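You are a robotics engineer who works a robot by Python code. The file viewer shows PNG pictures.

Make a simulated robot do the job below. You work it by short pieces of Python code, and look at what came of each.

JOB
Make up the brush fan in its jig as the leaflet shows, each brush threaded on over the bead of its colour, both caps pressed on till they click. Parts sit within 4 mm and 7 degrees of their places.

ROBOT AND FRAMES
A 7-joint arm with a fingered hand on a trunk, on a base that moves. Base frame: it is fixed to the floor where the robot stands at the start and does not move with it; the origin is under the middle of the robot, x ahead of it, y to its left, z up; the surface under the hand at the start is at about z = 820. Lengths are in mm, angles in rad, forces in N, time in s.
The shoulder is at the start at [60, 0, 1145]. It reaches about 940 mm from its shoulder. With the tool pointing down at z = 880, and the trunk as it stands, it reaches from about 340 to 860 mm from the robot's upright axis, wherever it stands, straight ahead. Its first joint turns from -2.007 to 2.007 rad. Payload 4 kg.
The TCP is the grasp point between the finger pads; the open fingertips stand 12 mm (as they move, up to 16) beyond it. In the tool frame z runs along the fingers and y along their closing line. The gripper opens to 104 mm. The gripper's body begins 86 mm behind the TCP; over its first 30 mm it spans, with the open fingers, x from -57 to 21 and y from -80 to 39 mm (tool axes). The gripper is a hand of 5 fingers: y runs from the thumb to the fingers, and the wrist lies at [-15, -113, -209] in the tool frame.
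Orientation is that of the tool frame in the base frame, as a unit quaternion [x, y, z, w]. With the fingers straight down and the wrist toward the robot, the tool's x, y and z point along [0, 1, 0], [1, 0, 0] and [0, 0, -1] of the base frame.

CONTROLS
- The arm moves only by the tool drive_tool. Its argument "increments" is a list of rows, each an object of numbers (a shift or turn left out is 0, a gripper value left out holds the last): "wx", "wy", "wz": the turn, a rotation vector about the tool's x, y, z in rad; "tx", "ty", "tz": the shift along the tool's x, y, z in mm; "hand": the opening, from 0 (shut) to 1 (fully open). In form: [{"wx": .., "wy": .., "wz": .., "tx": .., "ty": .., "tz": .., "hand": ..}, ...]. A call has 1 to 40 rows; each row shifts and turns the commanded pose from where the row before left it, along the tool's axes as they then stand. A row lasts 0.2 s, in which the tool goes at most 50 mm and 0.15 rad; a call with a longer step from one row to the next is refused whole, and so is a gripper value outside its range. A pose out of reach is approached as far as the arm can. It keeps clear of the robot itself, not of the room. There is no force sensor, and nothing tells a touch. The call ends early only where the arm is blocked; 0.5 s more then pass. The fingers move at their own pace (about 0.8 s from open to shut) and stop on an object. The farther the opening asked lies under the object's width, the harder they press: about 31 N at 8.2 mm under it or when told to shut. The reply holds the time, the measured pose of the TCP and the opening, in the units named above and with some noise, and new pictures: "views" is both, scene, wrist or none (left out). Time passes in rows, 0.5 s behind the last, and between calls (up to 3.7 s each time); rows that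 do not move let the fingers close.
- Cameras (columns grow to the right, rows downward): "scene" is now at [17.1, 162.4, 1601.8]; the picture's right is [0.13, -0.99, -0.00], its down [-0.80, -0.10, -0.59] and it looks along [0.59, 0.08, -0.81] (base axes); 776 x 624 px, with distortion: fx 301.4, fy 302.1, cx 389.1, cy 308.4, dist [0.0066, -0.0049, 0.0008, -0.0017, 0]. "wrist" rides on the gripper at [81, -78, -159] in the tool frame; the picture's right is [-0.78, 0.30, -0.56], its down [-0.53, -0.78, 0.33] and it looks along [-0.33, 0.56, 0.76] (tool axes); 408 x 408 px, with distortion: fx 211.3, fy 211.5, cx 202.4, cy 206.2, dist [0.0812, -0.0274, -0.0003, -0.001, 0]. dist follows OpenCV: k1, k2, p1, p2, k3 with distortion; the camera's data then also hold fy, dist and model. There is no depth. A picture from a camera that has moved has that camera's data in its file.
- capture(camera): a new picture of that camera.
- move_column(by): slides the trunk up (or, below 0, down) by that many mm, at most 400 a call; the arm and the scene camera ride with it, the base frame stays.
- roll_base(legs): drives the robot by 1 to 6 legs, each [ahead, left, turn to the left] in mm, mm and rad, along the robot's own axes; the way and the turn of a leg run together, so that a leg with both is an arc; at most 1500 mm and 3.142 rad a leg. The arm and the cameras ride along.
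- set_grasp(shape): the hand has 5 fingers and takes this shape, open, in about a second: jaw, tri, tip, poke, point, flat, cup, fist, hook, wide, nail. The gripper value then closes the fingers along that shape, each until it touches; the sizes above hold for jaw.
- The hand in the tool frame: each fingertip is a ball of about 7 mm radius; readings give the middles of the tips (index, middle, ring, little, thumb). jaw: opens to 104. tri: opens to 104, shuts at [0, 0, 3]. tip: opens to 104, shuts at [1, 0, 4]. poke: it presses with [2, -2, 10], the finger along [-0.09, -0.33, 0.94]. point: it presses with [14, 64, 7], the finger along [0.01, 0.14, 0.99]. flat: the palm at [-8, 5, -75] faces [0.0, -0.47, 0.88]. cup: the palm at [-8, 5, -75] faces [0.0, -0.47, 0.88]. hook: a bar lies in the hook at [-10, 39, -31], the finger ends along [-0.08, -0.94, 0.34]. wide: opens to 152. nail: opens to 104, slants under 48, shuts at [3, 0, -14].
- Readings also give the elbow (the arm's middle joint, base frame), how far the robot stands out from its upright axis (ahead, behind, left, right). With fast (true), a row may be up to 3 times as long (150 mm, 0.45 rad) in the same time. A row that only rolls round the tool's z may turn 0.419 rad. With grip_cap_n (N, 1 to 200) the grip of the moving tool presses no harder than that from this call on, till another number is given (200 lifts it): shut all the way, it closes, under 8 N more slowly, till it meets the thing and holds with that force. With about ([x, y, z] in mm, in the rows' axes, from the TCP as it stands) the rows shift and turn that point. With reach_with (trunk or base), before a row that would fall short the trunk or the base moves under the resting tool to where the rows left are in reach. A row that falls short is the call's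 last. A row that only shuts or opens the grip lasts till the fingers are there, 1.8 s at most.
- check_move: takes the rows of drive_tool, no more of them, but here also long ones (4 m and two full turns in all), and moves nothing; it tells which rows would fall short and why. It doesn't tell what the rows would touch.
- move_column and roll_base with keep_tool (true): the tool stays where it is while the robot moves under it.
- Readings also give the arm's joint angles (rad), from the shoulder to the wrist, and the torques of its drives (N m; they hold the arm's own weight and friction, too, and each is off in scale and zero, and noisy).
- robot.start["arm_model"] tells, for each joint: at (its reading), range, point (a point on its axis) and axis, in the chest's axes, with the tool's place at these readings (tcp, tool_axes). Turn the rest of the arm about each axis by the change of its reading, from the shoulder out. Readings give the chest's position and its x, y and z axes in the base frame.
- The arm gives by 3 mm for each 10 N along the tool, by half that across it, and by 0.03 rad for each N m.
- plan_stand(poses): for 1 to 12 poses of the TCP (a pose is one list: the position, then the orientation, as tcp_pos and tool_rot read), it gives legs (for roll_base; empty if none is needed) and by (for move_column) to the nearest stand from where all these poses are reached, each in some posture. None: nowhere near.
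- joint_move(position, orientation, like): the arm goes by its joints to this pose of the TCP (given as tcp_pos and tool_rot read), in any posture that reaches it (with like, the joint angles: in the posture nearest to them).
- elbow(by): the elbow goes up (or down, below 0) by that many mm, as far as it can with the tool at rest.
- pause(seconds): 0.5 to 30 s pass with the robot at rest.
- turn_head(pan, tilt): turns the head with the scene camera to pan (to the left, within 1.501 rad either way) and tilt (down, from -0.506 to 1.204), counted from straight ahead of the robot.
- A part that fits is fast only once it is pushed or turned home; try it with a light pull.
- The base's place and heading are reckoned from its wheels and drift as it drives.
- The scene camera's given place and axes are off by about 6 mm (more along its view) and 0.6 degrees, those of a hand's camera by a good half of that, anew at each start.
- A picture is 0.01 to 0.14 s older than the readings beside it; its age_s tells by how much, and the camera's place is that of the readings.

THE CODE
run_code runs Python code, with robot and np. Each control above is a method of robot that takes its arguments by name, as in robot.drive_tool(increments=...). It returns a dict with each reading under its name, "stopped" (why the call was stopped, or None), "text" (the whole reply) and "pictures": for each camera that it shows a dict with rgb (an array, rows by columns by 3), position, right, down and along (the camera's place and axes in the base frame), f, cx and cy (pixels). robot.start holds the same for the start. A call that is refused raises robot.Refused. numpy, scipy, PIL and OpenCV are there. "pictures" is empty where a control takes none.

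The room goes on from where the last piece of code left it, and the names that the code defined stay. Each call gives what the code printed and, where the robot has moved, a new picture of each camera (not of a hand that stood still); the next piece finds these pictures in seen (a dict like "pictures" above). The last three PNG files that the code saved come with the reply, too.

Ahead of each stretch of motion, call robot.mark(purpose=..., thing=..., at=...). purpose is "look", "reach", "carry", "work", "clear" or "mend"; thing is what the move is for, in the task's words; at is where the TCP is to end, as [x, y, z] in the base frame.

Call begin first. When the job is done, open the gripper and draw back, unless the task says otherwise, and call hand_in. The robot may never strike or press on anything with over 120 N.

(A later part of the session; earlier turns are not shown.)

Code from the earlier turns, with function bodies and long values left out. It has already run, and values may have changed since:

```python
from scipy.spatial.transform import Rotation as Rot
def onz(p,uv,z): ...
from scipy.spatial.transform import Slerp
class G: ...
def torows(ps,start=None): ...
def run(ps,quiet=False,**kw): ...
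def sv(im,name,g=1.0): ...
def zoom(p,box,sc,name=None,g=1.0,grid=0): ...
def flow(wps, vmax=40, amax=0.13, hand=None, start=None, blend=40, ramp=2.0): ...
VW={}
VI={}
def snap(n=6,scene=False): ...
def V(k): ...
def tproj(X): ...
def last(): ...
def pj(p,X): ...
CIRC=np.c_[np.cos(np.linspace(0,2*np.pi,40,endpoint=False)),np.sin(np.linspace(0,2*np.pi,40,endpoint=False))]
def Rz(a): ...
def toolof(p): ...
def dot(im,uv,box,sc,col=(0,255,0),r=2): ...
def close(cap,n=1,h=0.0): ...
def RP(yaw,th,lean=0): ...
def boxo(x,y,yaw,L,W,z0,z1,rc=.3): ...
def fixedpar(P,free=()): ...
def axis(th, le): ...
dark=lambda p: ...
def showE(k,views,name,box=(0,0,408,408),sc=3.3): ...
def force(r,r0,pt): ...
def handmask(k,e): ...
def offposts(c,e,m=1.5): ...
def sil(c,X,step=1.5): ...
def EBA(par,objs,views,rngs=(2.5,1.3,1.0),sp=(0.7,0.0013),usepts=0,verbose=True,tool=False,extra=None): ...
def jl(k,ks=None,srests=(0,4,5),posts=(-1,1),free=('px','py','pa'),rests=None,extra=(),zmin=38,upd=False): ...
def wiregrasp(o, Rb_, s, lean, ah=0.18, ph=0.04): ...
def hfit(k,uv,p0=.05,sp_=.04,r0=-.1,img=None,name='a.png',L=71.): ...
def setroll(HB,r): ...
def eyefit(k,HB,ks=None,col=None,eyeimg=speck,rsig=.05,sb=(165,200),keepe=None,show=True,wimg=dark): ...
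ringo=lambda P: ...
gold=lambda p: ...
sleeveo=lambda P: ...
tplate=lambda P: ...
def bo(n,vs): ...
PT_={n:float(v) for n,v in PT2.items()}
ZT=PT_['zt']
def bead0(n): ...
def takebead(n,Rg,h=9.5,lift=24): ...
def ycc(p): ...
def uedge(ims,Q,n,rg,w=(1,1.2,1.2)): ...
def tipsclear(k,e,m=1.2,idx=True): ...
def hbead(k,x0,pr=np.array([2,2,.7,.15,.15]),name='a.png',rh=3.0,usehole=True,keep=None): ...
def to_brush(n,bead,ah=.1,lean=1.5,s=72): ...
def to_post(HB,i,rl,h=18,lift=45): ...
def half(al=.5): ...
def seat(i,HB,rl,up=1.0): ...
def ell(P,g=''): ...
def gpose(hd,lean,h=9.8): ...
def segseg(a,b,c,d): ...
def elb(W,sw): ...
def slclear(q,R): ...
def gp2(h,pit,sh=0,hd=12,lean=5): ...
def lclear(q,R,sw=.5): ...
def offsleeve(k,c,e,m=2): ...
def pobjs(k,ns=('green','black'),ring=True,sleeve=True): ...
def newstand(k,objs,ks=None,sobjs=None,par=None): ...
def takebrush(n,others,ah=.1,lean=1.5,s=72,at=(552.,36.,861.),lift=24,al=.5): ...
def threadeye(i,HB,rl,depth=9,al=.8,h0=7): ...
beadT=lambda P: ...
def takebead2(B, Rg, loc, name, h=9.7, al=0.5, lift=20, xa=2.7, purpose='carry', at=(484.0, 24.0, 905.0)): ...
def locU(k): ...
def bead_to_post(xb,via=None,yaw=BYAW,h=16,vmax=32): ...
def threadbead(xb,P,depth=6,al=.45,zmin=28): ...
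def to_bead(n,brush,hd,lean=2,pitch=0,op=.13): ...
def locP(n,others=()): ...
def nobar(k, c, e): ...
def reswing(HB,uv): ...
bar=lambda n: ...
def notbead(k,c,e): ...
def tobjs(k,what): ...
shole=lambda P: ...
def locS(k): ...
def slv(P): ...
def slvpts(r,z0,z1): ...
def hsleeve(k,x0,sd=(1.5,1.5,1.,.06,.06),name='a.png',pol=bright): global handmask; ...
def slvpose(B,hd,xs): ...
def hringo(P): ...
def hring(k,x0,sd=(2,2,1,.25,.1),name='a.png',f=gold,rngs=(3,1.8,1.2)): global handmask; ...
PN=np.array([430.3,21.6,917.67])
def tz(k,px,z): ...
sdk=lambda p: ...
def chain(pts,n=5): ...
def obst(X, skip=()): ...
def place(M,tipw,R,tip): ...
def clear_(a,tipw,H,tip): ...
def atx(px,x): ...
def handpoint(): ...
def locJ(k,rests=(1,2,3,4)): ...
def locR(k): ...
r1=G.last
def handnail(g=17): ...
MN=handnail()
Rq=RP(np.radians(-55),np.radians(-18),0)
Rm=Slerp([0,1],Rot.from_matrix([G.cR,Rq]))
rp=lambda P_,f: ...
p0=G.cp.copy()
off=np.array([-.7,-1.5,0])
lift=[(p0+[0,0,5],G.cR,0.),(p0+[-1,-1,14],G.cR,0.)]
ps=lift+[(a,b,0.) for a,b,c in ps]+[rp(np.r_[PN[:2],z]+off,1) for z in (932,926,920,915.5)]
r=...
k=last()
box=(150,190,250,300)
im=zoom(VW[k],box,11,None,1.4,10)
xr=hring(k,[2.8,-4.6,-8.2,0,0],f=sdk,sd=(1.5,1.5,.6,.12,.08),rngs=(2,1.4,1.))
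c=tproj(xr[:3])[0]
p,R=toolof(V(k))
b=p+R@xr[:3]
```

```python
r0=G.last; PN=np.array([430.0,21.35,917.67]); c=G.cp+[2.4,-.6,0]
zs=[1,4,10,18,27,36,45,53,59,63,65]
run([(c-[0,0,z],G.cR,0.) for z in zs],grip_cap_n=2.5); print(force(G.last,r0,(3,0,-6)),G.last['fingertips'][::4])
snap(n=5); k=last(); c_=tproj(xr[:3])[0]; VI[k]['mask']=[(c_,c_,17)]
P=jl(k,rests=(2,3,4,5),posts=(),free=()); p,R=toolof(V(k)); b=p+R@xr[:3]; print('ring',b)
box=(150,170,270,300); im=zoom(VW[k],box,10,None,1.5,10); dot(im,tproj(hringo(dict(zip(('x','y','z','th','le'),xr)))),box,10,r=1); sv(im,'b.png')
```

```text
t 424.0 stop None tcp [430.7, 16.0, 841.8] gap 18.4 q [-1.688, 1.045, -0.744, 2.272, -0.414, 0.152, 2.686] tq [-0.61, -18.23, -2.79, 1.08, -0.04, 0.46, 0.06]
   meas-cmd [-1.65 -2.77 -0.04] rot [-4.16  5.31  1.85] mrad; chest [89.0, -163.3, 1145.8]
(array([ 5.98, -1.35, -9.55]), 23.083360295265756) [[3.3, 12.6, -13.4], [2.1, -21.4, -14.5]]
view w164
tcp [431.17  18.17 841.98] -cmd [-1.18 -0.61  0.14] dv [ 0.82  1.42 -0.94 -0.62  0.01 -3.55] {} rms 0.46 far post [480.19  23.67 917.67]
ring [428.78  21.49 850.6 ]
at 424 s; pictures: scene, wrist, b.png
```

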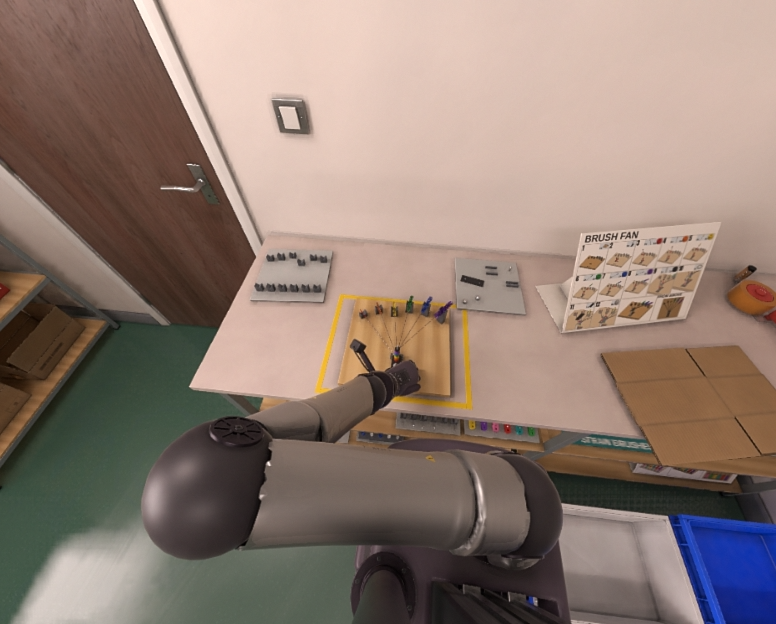

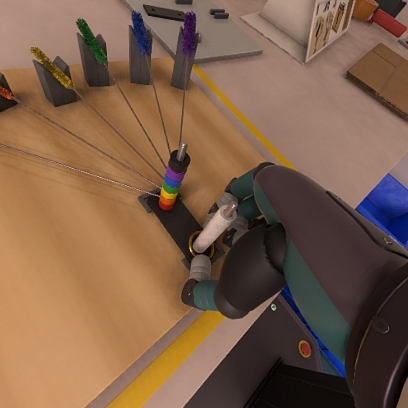

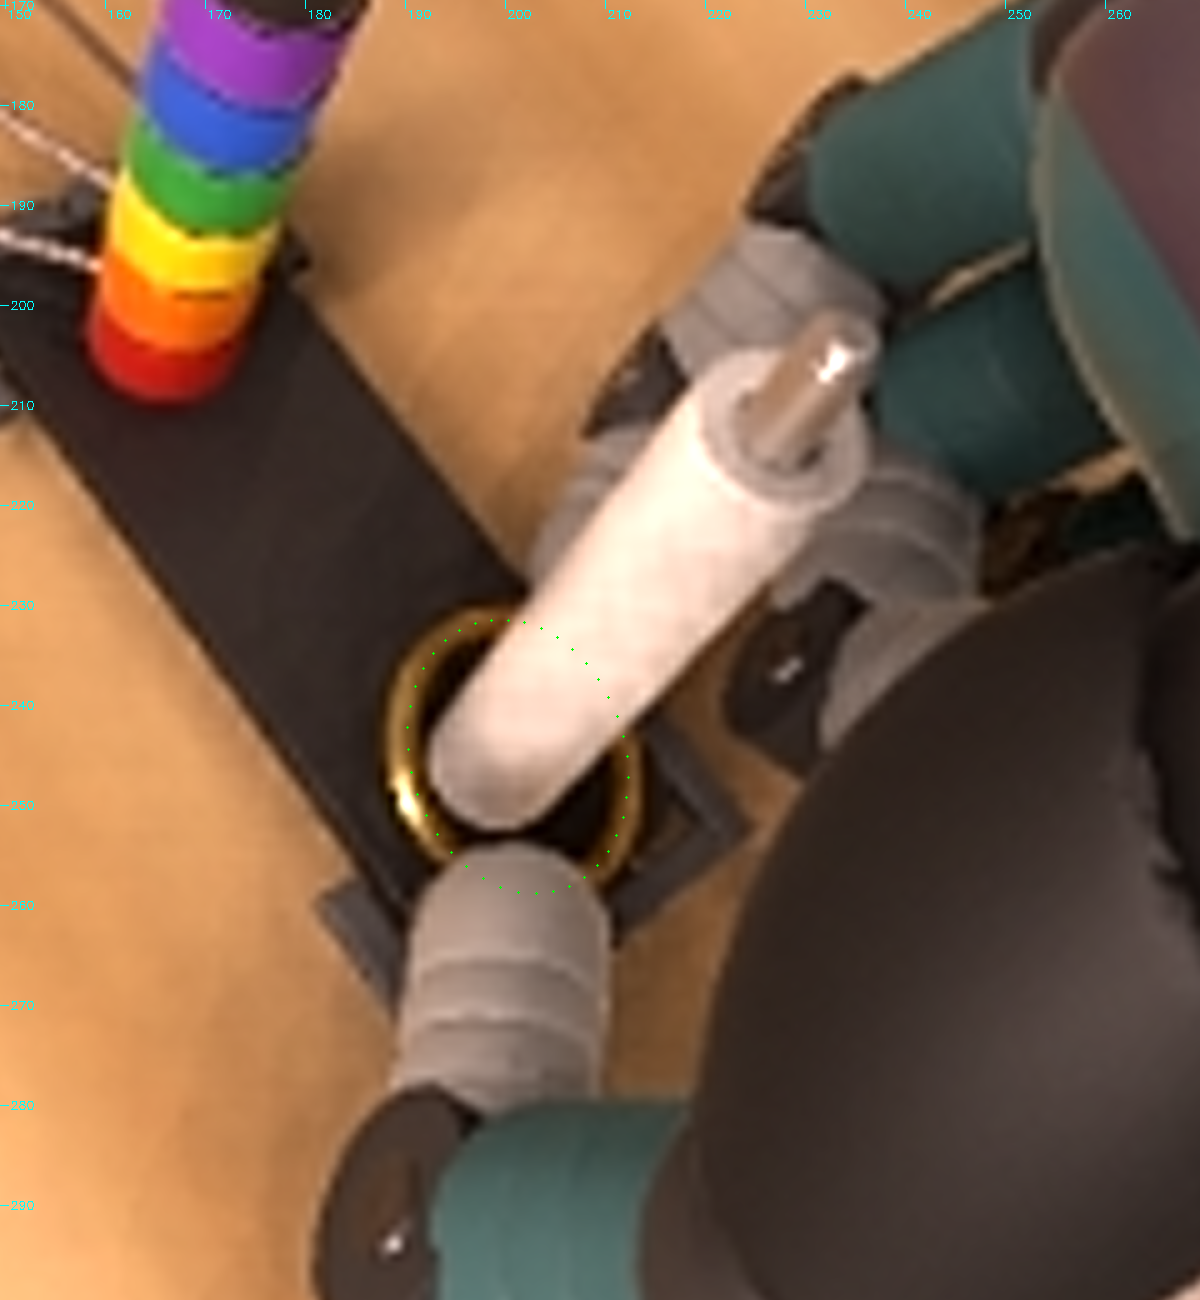

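```python
c=G.cp+[.5,-.3,-2.6]
run([(c,G.cR,0.)],grip_cap_n=2.5,quiet=True)
robot.mark(purpose='clear',thing='gold ring',at=[float(v) for v in c+[0,0,90]])
run([(c,G.cR,.3)]); print(G.last['fingertips'][::4])
snap(n=6); k=last(); VI[k]['mask']=[((200,245),(232,205),12)]
P=jl(k,rests=(2,3,4,5),posts=(),free=())
box=(170,215,235,280); im=zoom(VW[k],box,16,None,1.6,10)
dot(im,pj(V(k),np.c_[CIRC*11.54,np.zeros(len(CIRC))]+[PN[0],PN[1],843.95]),box,16,r=2); dot(im,pj(V(k),np.c_[CIRC*5.85,np.zeros(len(CIRC))]+[PN[0],PN[1],842.85]),box,16,(0,0,255),r=2); sv(im,'b.png')
```

```text
t 425.8 stop None tcp [431.6, 16.5, 838.4] gap 32.2 q [-1.686, 1.056, -0.74, 2.269, -0.41, 0.145, 2.688] tq [-0.16, -18.9, -3.13, 0.97, -0.13, 0.55, 0.0]
   meas-cmd [-1.25 -1.97 -0.84] rot [-4.16  5.31  1.85] mrad; chest [89.0, -163.3, 1145.8]
[[1.7, 23.4, -13.3], [1.6, -24.2, -15.2]]
view w165
tcp [431.52  17.42 838.85] -cmd [-1.33 -1.05 -0.39] dv [ 1.33  0.73  0.45  0.12 -2.49 -1.73] {} rms 0.46 far post [480.19  23.67 917.67]
at 426 s; pictures: scene, wrist, b.png
```

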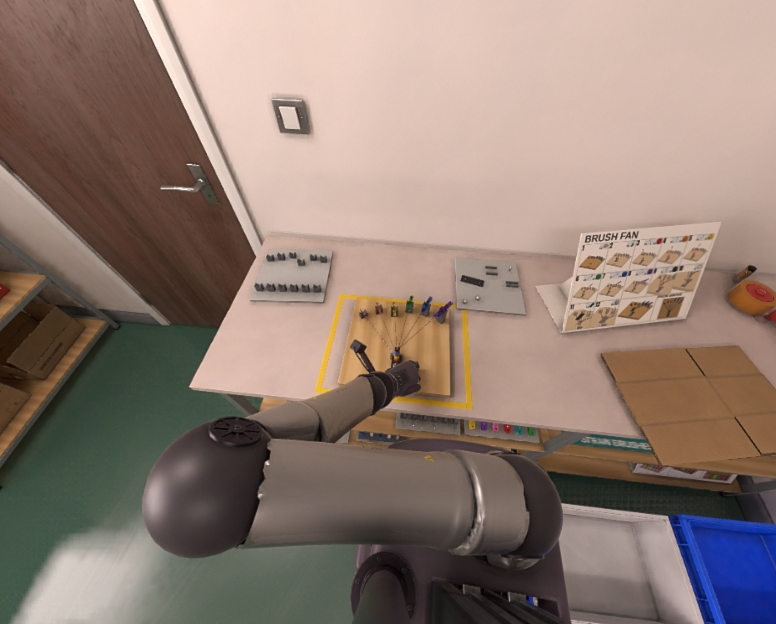

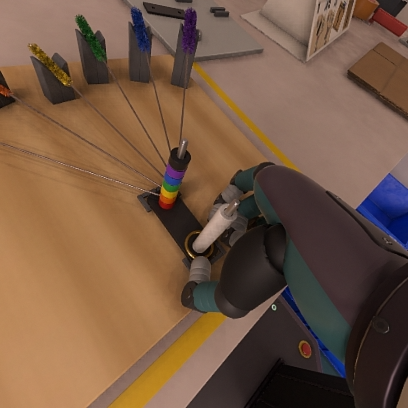

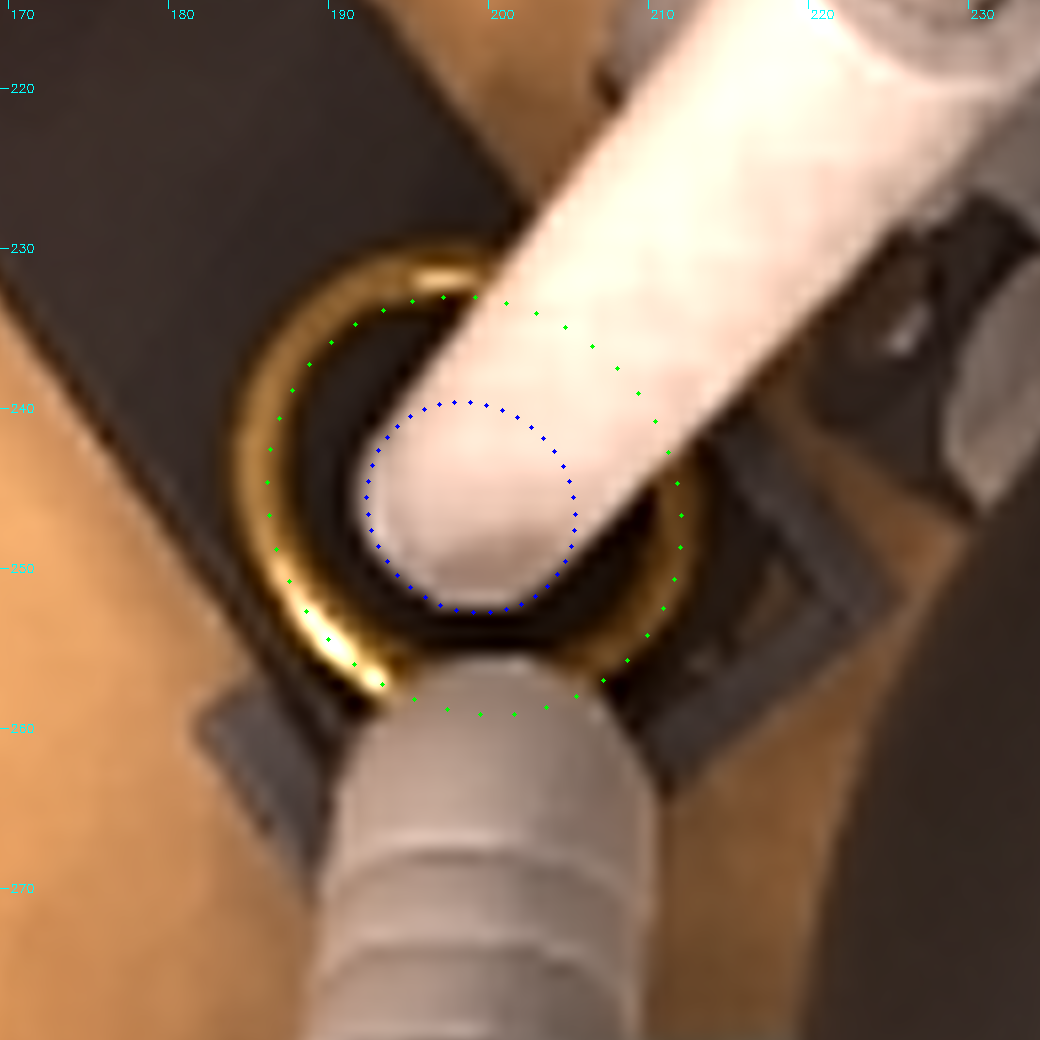

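```python
half(.6); p0=G.cp.copy(); R0_=G.cR.copy()
TP=np.array([PT_['tx'],PT_['ty'],ZT]); Rg=RP(PT_['ta']-np.pi/2,0,np.radians(.5)); qg=TP-Rg@[2.2,-.8,-7]; qg[2]=822.5
Rm=Slerp([0,1],Rot.from_matrix([R0_,Rg]))
ps=flow([(p0+[0,0,90],R0_,.3),(p0+[30,-35,112],Rm(.08).as_matrix(),.37),(qg+[-110,45,115],Rm(.8).as_matrix(),.37),(qg+[0,0,50],Rg,.37),(qg+[0,0,20],Rg,.37)],vmax=34,blend=16,ramp=3)
M=handnail(23)
for a,b,c in ps:
    X=np.c_[M[:,:3]@b.T+a,M[:,3]]; d=obst(X); print(min(d,key=d.get),round(min(d.values())),end='; ')
Rq=RP(np.radians(-87.7),0,0)
t=robot.check_move(increments=torows(ps+[(np.array([455,22,915.]),Rq,0)]))['text']; print(t[:200]); assert t.startswith('every')
robot.mark(purpose='clear',thing='gold ring',at=[float(v) for v in p0+[0,0,90]])
robot.mark(purpose='reach',thing='top plate',at=[float(v) for v in qg])
run(ps); snap(n=6,scene=True); k=last(); print(G.last['fingertips'][::4])
P=EBA(fixedpar(PT_),tobjs(k,'plate b1 b2'),[k],rngs=(4,2,1.1),sp=(1.5,.002)); showE(k,[k],'a.png')
p,R=toolof(V(k)); print(p-G.cp,R.T@(TP-p))
```

```text
near 2; near 2; near 2; near 11; near 26; near 42; far 48; far 54; h5 55; h5 50; h5 46; h5 43; h5 42; h5 44; h5 46; h5 56; h5 77; h5 103; h5 117; h5 112; h5 109; every row is in reach
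fingertips at the last pose, as now bent (base frame): [[459.0, -3.0, 929.0], [447.0, 24.0, 962.0], [431.0, 26.0, 971.0], [418.0, 27.0, 977.0], [457.0, 44.0, 930.0]]
t 431.3 stop None tcp [819.1, -203.3, 840.8] gap 37.1 q [0.164, 1.11, 0.168, 1.283, -1.15, 0.218, 1.159] tq [-0.47, -33.55, 0.74, -4.86, -0.13, -0.25, 0.08]
   meas-cmd [ 0.66 -2.29 -1.7 ] rot [ 1.91 -4.29 -2.29] mrad; chest [90.7, -165.9, 1146.4]
view w166
[[2.3, 26.4, -14.0], [2.0, -26.7, -14.9]]
{} rms 0.22031890097743753
w166 dv [ 0.31 -1.52  0.06 -0.87 -0.81 -0.38] [ 818.68 -202.43  841.38]
[ 0.24 -1.42 -1.12] [ 3.49 -1.51 12.4 ]
at 431 s; pictures: scene, wrist, a.png
```

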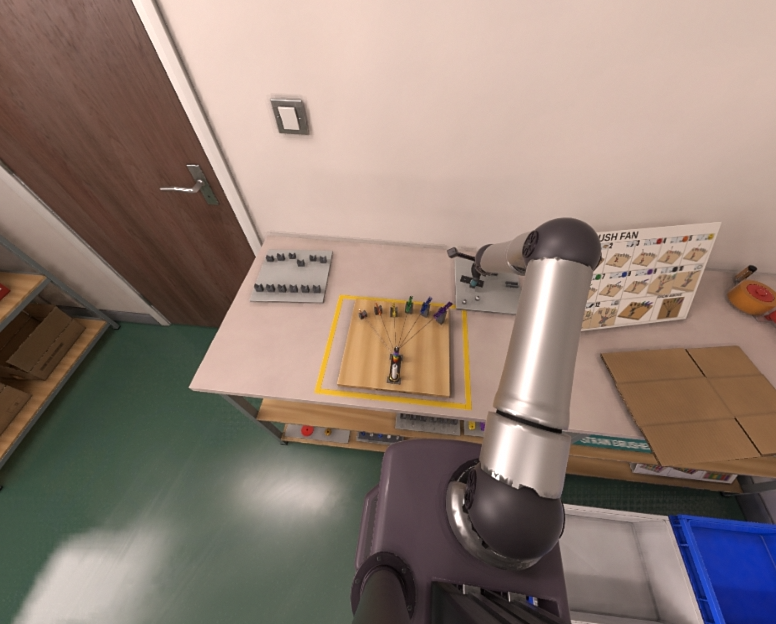

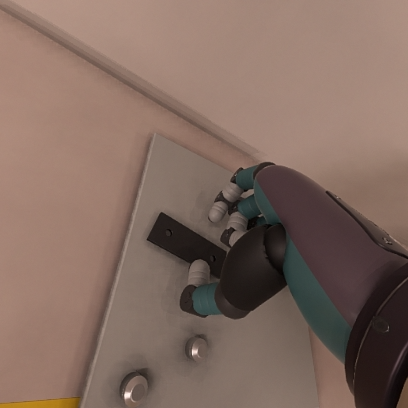

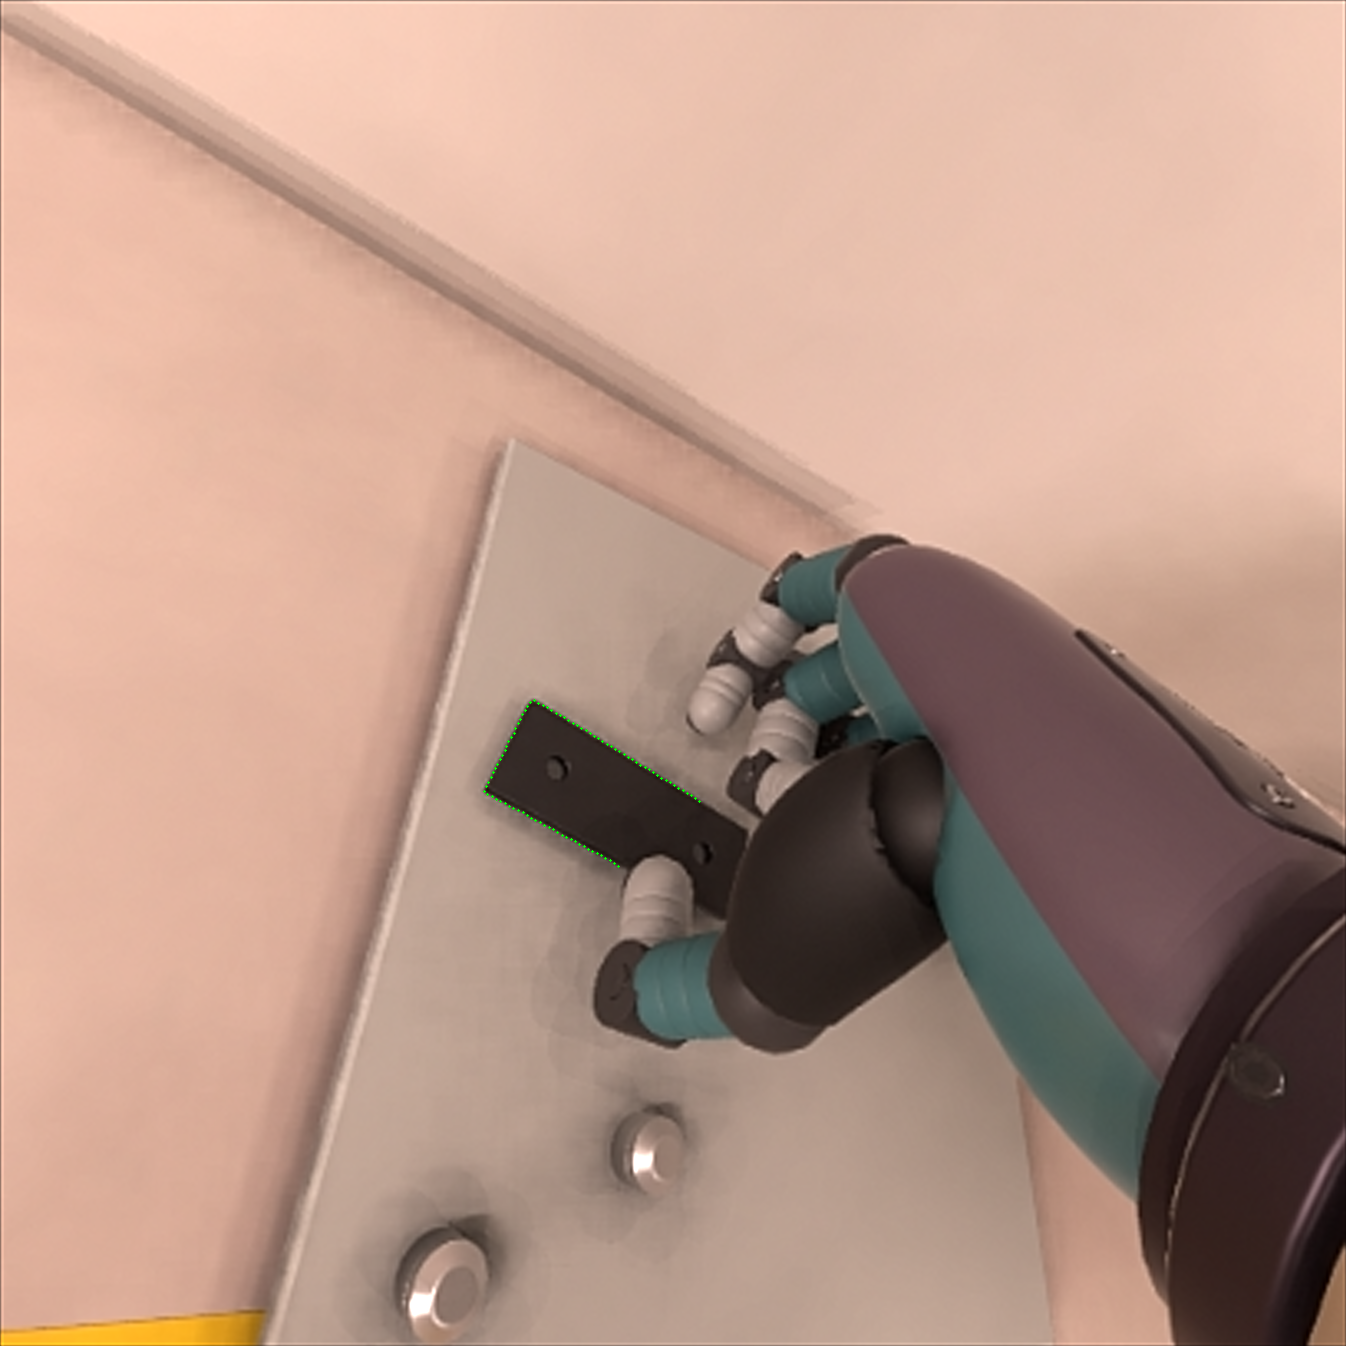

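```python
zoom(VW['s'+k[1:]],(365,335,425,395),16,'b.png',1.4,10)
half(.5); qg=TP-Rg@[2.4,-.6,-7]; qg[2]=822.6
run(flow([(qg+[0,0,9],Rg),(qg,Rg)],vmax=5,ramp=2,blend=4)); r1=G.last
snap(n=6); k=last()
def locT(k):
    P=EBA(fixedpar(PT_),tobjs(k,'plate'),[k],rngs=(3,1.8,1.1),sp=(1.2,.0015)); p,R=toolof(V(k)); print(p-G.cp,'plate in tool',R.T@(TP+[0,0,1.5]-p),'yaw err',np.degrees(np.arctan2(R[1,0],R[0,0])-PT_['ta']))
    box=(150,190,250,290); im=zoom(VW[k],box,10,None,1.7,10)
    for i,j,e,n,w in G.EE: dot(im,e,box,10,(0,0,255),2)
    sv(im,'a.png')
locT(k)
```

```text
t 432.8 stop None tcp [818.2, -202.3, 823.4] gap 37.1 q [0.129, 1.145, 0.112, 1.267, -1.161, 0.18, 1.208] tq [-0.63, -32.42, 0.45, -5.23, -0.14, -0.34, 0.1]
   meas-cmd [-0.   -1.14  0.8 ] rot [ 1.91 -4.29 -2.29] mrad; chest [90.7, -165.9, 1146.4]
view w167
{} rms 0.3132087465549186
w167 dv [ 0.24 -1.93  1.05 -0.84 -0.55 -0.43] [ 818.45 -201.81  823.35]
[ 0.24 -0.65  0.75] plate in tool [ 3.02 -0.96 -7.13] yaw err 0.026807635903875623
at 433 s; pictures: scene, wrist, b.png, a.png
```

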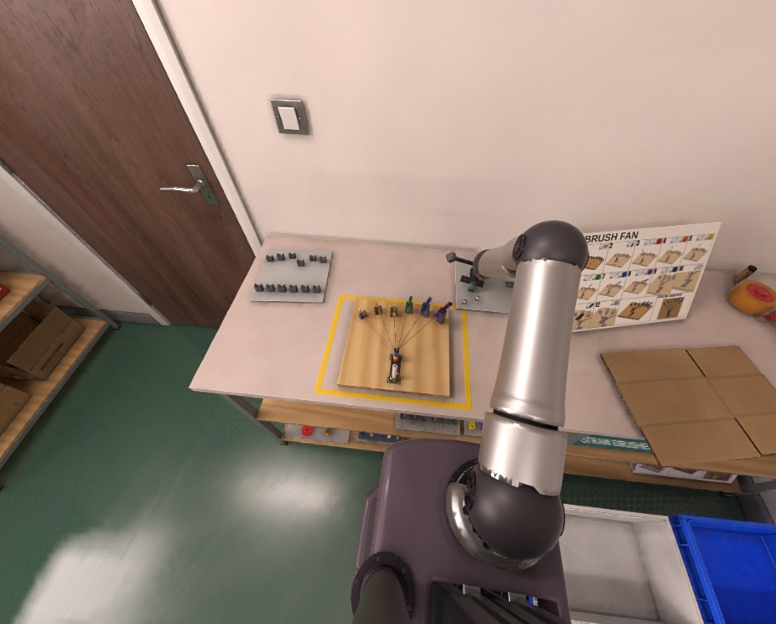

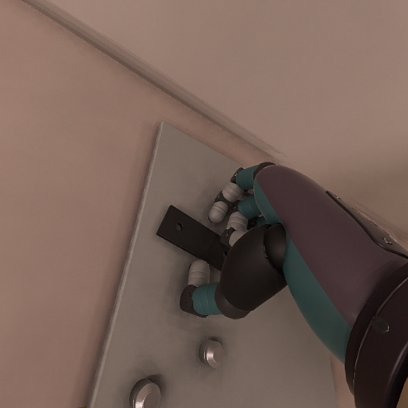

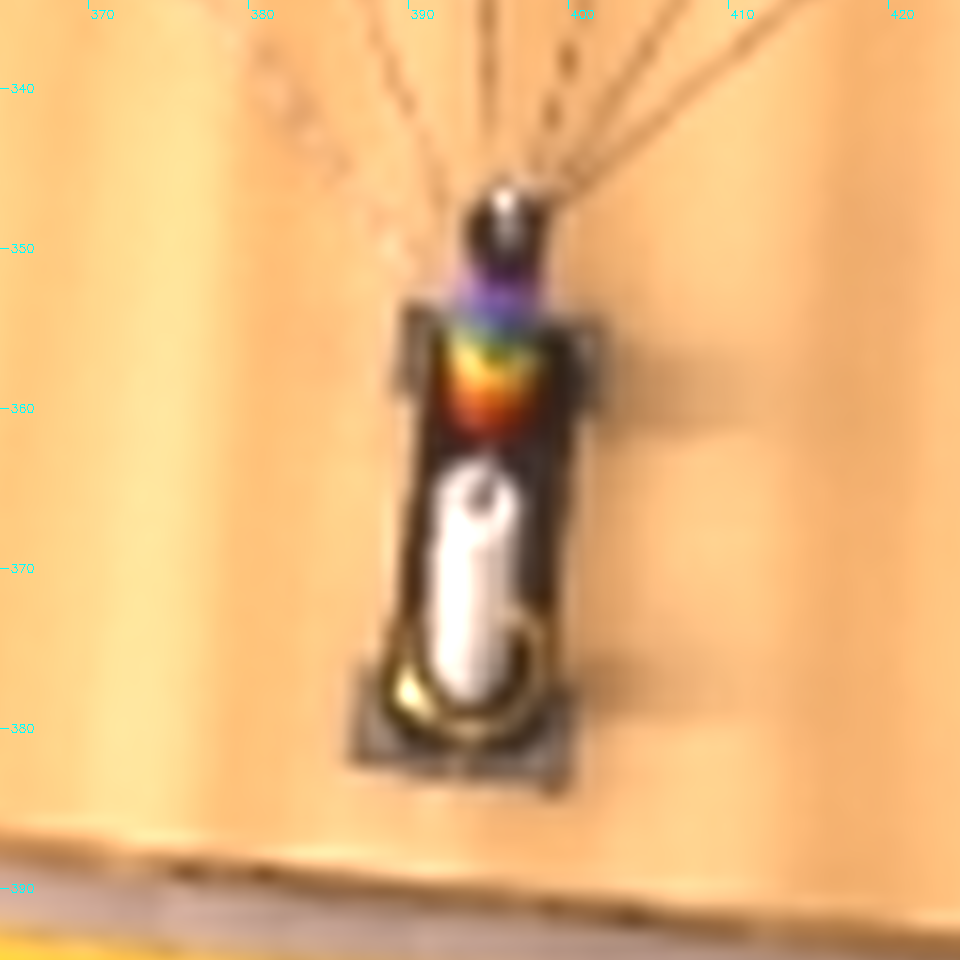

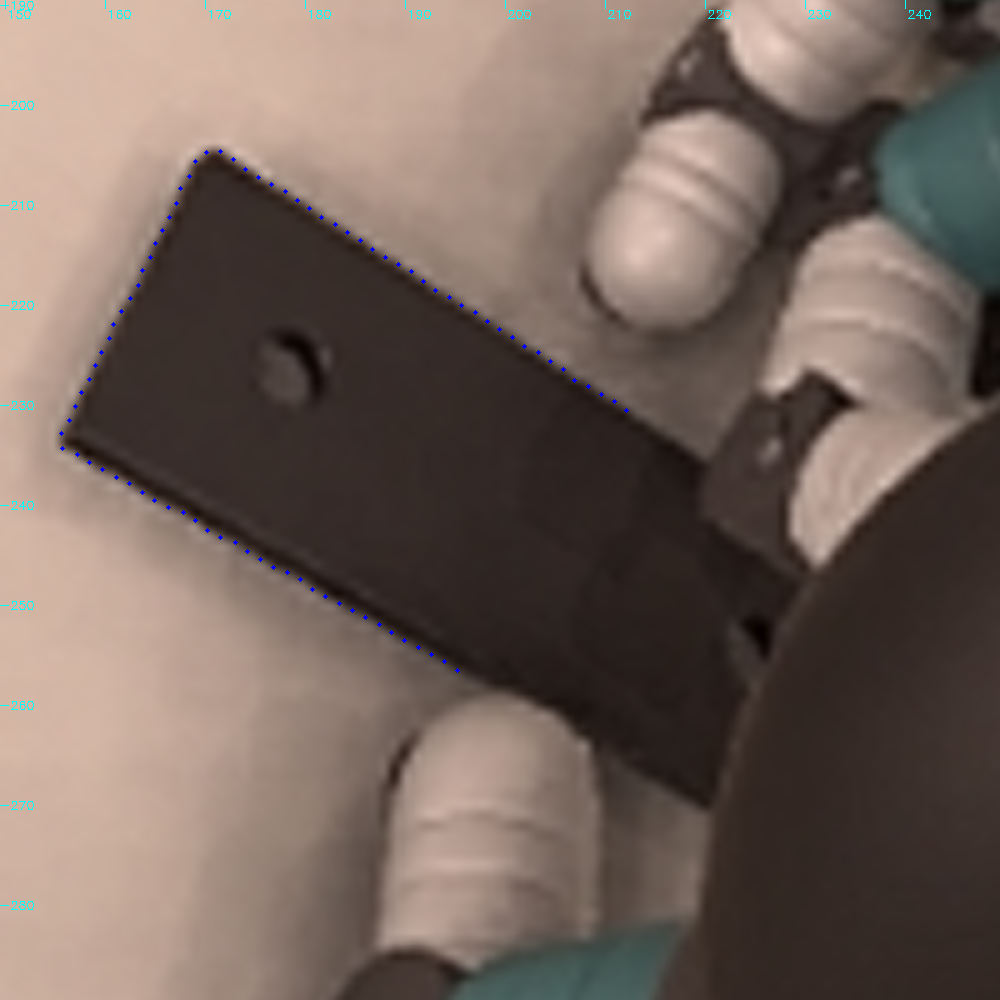

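```python
c=G.cp+G.cR[:,0]*.4+[0,0,-2.8]
run([(c,G.cR,G.hand)]); F=force(G.last,r1,(3,0,-6)); print(F,G.last['fingertips'][::4])
close(5)
robot.mark(purpose='carry',thing='top plate',at=[452.,22.,902.])
run([(c+[0,0,z],G.cR,0) for z in (5,13,21)],grip_cap_n=4); print(G.last['fingertips'][::4])
snap(n=6); k=last()
box=(140,190,250,290); im=zoom(VW[k],box,11,None,1.7,10); sv(im,'a.png')
```

```text
t 433.3 stop None tcp [819.6, -203.2, 822.1] gap 37.1 q [0.126, 1.148, 0.108, 1.264, -1.161, 0.176, 1.211] tq [-0.64, -29.55, 0.51, -4.32, -0.14, -0.27, 0.03]
   meas-cmd [ 1.31 -2.43  2.3 ] rot [ 1.91 -4.29 -2.29] mrad; chest [90.4, -165.8, 1146.5]
(array([-1.66, -0.12,  4.96]), 0.8241250494741742) [[2.3, 26.4, -14.0], [2.0, -26.7, -14.9]]
t 434.1 stop None tcp [819.3, -202.8, 821.9] gap 24.4 q [0.126, 1.148, 0.108, 1.264, -1.159, 0.176, 1.21] tq [-0.54, -29.74, 0.4, -3.3, -0.19, -0.11, 0.02]
   meas-cmd [ 1.01 -2.03  2.1 ] rot [ 3.17 -5.85 -2.28] mrad; chest [90.3, -165.9, 1146.5]
[[2.4, 17.4, -14.1], [-8.2, -3.6, -46.5], [-25.4, -8.0, -55.5], [-37.3, -7.2, -61.3], [2.1, -21.1, -15.2]]
t 435.2 stop None tcp [818.5, -199.9, 841.4] gap 22.1 q [0.154, 1.108, 0.155, 1.283, -1.138, 0.213, 1.159] tq [0.37, -33.58, 1.04, -4.85, -0.08, -0.25, -0.03]
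   meas-cmd [0.21 0.87 0.6 ] rot [ 1.9  -4.28 -0.73] mrad; chest [90.6, -165.9, 1146.4]
[[0.7, 17.8, -12.7], [2.1, -20.0, -15.4]]
view w168
at 435 s; pictures: scene, wrist, a.png
```

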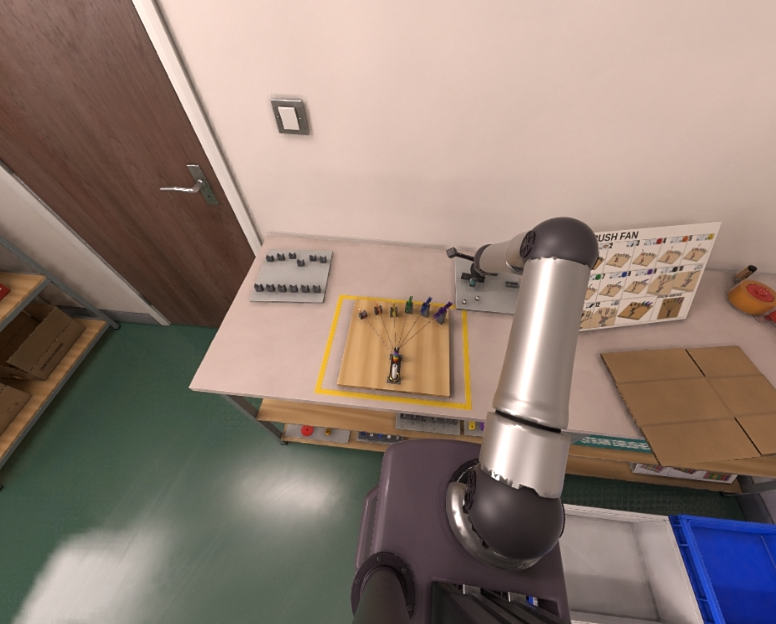

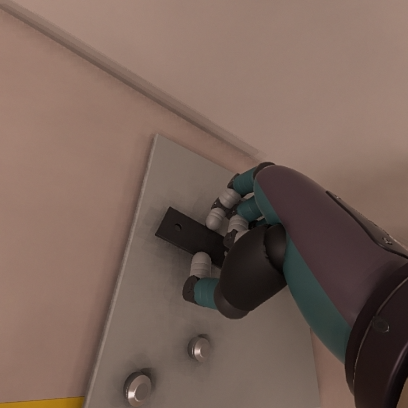

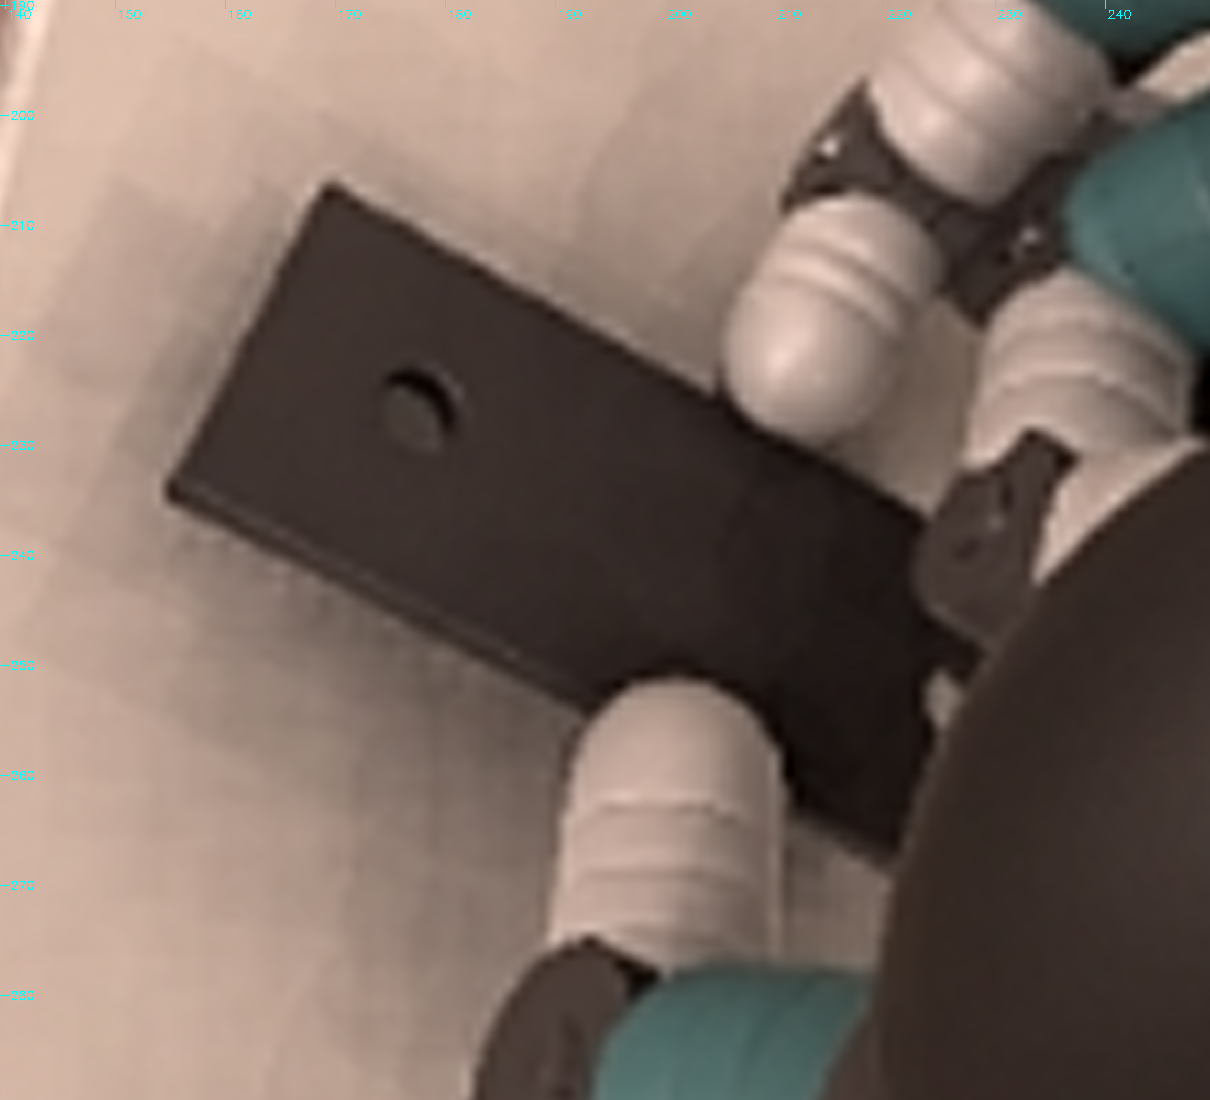

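```python
PN6=('x','y','z','rx','ry','rz')
def plT(x): return np.array(x[:3]),Rot.from_rotvec(x[3:6]).as_matrix()
PBOX=boxo(0,0,0,PT_['tL'],PT_['tW'],-1.6,1.6)
def plo(P): o,F=plT([P[n] for n in PN6]); return PBOX@F.T+o
def holeo(s,z,r=3.5): 
    def f(P): o,F=plT([P[n] for n in PN6]); return (np.c_[CIRC*r,np.full(len(CIRC),z)]+[25*s,0,0])@F.T+o
    return f
def hplate(k,x0,sd=(1.5,1.5,.6,.06,.06,.06),name='a.png',keep=None,rngs=(2.5,1.5,1.1)):
    global handmask; hm=handmask
    handmask=lambda k,e:tipsclear(k,e,2.)&(np.linalg.norm(e-[229,241],axis=1)>10)&(e[:,0]<218.5+np.maximum(0,(250-e[:,1])*.3))&(keep(e) if keep else True)
    try: P=EBA({n:(v,s) for n,v,s in zip(PN6,x0,sd)},[(plo,dark,[k],None)],[k],rngs=rngs,tool=True)
    finally: handmask=hm
    box=(145,195,240,280); im=zoom(VW[k],box,14,None,1.8,10)
    for i,j,e,n,w in G.EE: dot(im,e,box,14,(0,0,255),2)
    dot(im,tproj(plo(P)),box,14,r=3)
    for s in(-1,1): dot(im,tproj(holeo(s,-1.6)(P)),box,14,r=1); dot(im,tproj(holeo(s,1.6)(P)),box,14,(255,0,0),r=1)
    sv(im,name); x=np.array([P[n] for n in PN6]); print(x[:3],np.degrees(x[3:]),{a:round(float(b),3) for a,b in G.sd.items()}); return x
xp=hplate(k,[2.9,-1.2,-8.5,0,0,0])
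```

```text
{'x': 2.854, 'y': -1.04, 'z': -8.446, 'rx': 0.034, 'ry': -0.126, 'rz': 0.012} rms 0.4314426067981213
[ 2.85 -1.04 -8.45] [ 1.95 -7.24  0.69] {'x': 0.145, 'y': 0.213, 'z': 0.39, 'rx': 0.013, 'ry': 0.02, 'rz': 0.009}
at 435 s; pictures: a.png
```

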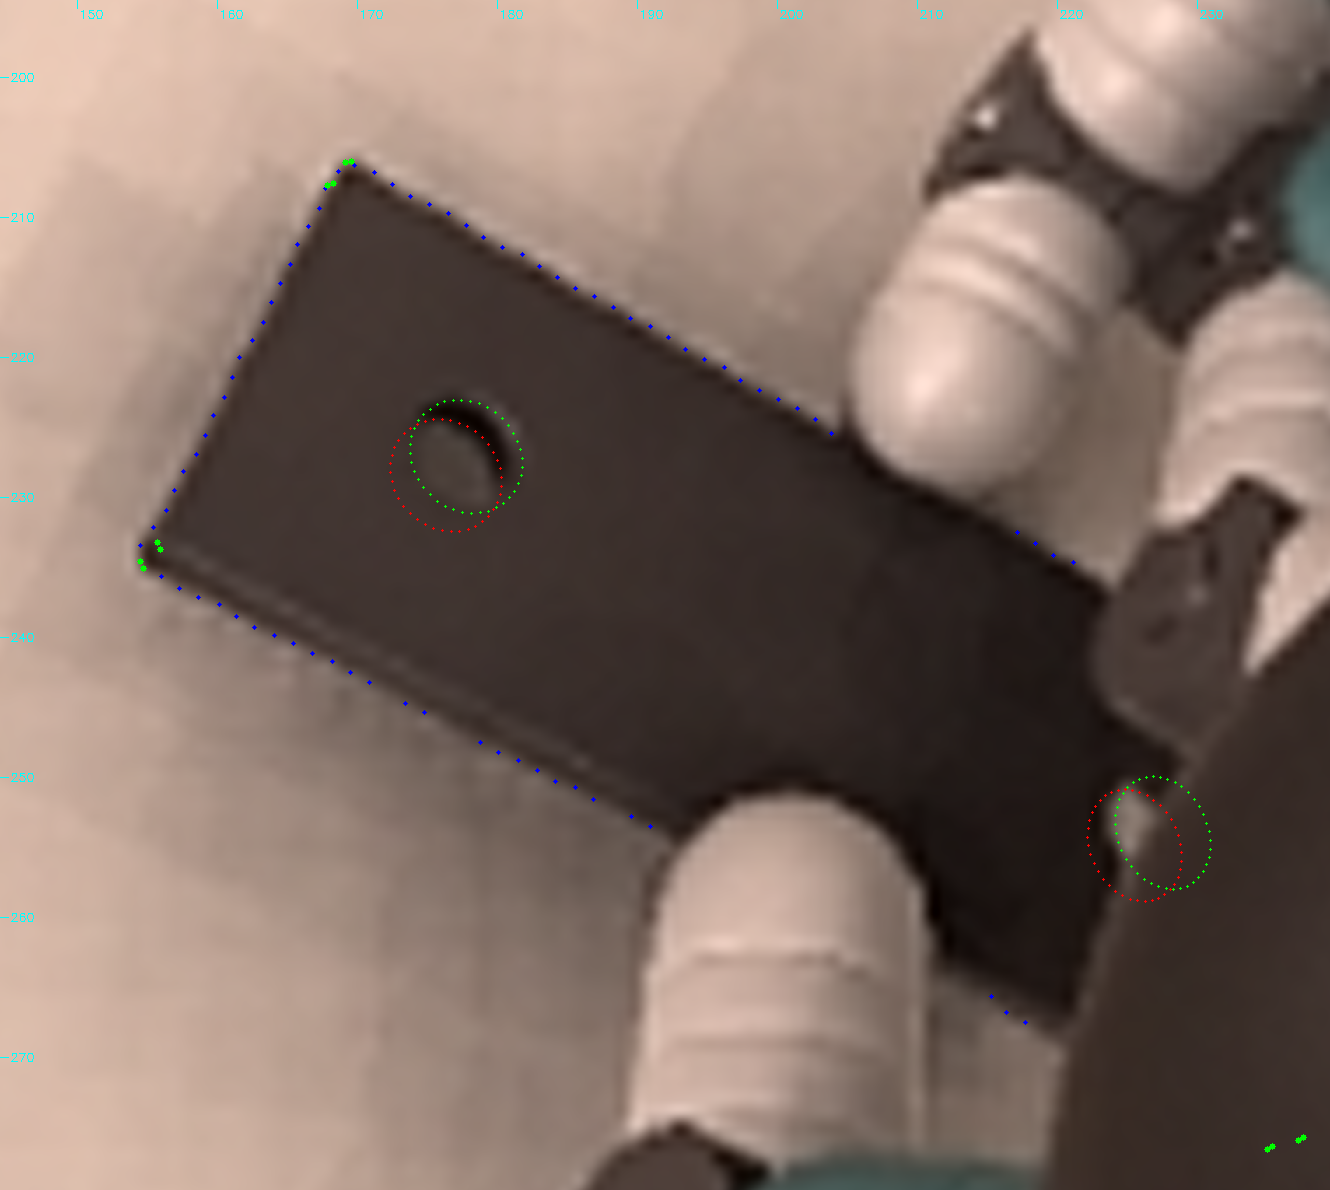

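```python
snap(n=6); k=last(); print(robot.capture(camera='wrist')['text'][:200])
xp2=hplate(k,xp,sd=(1.5,1.5,.6,.06,.15,.06))
```

```text
view w169
taken
{'x': 2.804, 'y': -1.033, 'z': -8.446, 'rx': 0.032, 'ry': -0.143, 'rz': 0.02} rms 0.23019909178612788
[ 2.8  -1.03 -8.45] [ 1.84 -8.21  1.13] {'x': 0.139, 'y': 0.211, 'z': 0.387, 'rx': 0.013, 'ry': 0.02, 'rz': 0.009}
at 435 s; pictures: a.png
```

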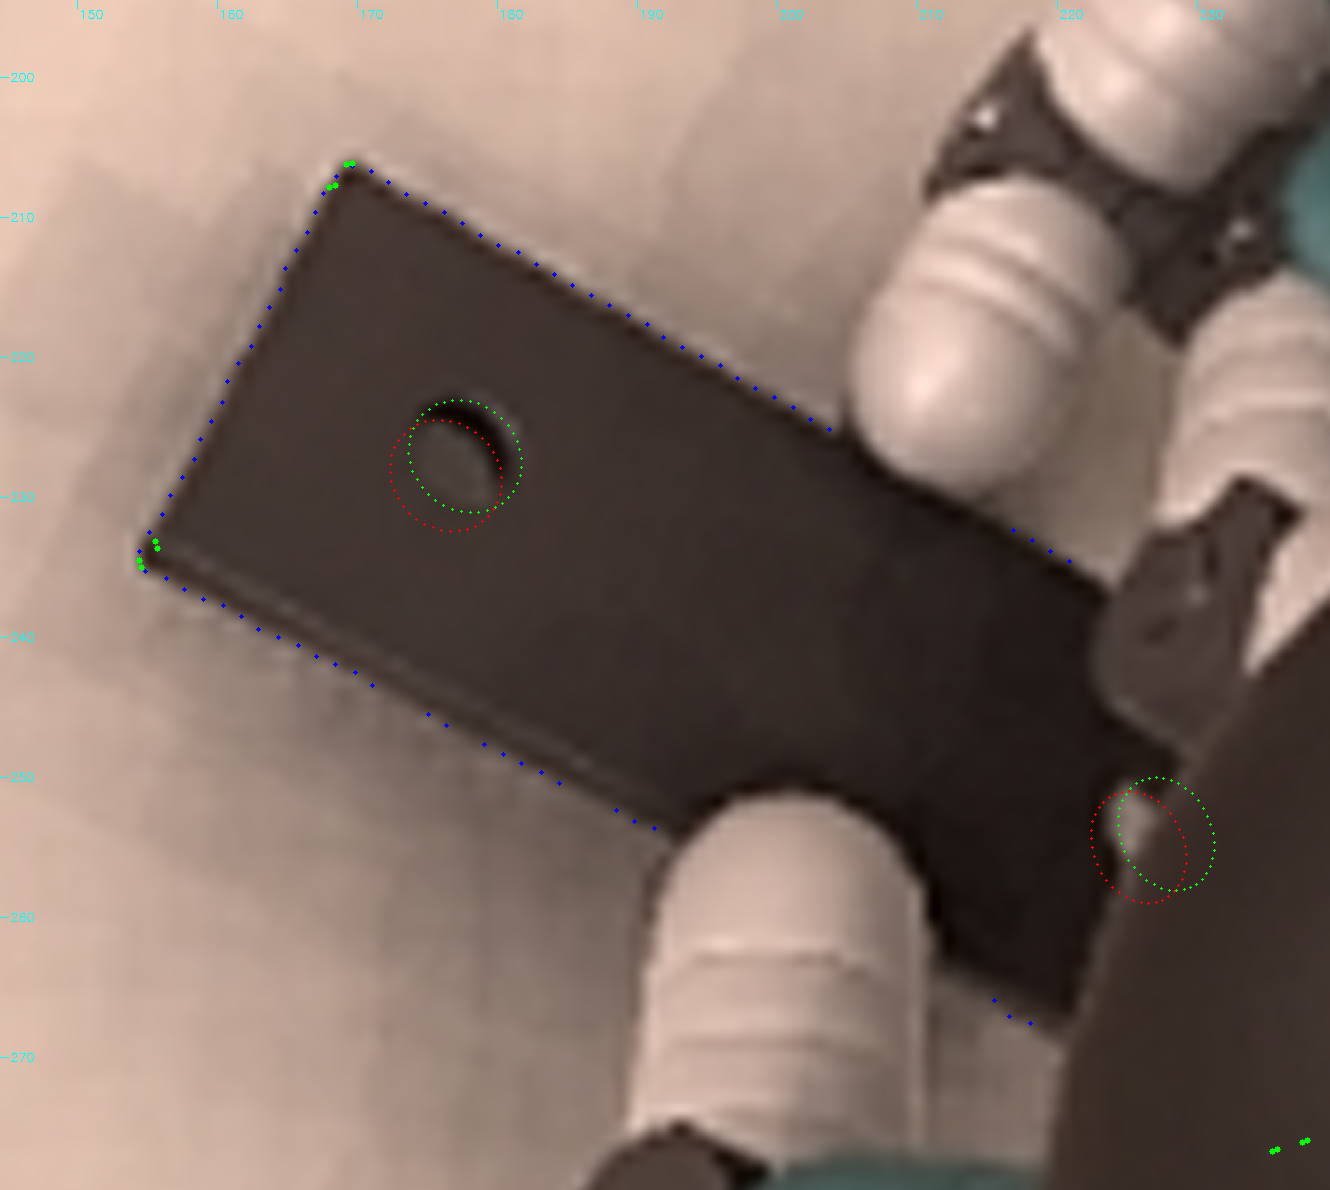

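```python
xp=xp2; PF_=np.array([480.25,23.4,917.67]); PN=np.array([430.05,21.35,917.67])
def platepose(C,x,yaw):
    o,F=plT(x); W=Rz(yaw)@np.diag([1,-1,-1.]); R=W@F.T; return np.array(C,float)-R@o,R
yaw=np.arctan2(*(PF_-PN)[1::-1]); C=(PF_+PN)/2
half(.6); q,Rq=platepose([C[0]+.3,C[1]-.5,931],xp,yaw); p0=G.cp.copy(); R0_=G.cR.copy(); Rm=Slerp([0,1],Rot.from_matrix([R0_,Rq])); m=lambda f:Rm(f).as_matrix()
ps=flow([(p0+[-25,0,24],m(.04)),([640,-185,885],m(.4)),([505,-85,925],m(.85)),(q+[3,-25,14],Rq),(q,Rq)],vmax=30,amax=.12,blend=22,ramp=3)
o,F=plT(xp); PS=np.array([[a,b,0] for a in np.linspace(-36,36,9) for b in(-11,0,11)])@F.T+o
M=np.r_[handnail(19),np.c_[PS,np.full(len(PS),3.)]]
for a,b,c in ps:
    X=np.c_[M[:,:3]@b.T+a,M[:,3]]; d=obst(X); print(min(d,key=d.get),round(min(d.values())),end='; ')
t=robot.check_move(increments=torows(ps+[(q-[0,0,22],Rq,0)]))['text']; print(len(ps),t[:60]); assert t.startswith('every')
run(ps,grip_cap_n=4); print(G.last['fingertips'][::4])
snap(n=6); k=last()
box=(125,175,255,305); im=zoom(VW[k],box,10,None,1.5,10); sv(im,'b.png')
```

```text
h5 107; h5 107; h5 92; h5 69; h5 47; h5 33; h5 32; h5 21; h5 16; r5 13; r5 17; h5 24; h5 36; w5 41; far 39; far 28; far 26; far 16; far 10; far 8; 20 every row is in reach
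fingertips at the last pose, as now be
t 439.7 stop None tcp [453.4, 18.8, 921.8] gap 22.8 q [-1.29, 0.728, -0.529, 1.948, -0.272, 0.963, 2.576] tq [0.16, -19.74, -1.77, -2.76, -0.43, 0.6, 0.03]
   meas-cmd [-0.56 -1.66 -0.48] rot [-3.01  1.72  1.37] mrad; chest [88.8, -162.6, 1146.5]
[[2.3, 17.9, -12.9], [2.1, -20.0, -15.4]]
view w170
at 440 s; pictures: scene, wrist, b.png
```

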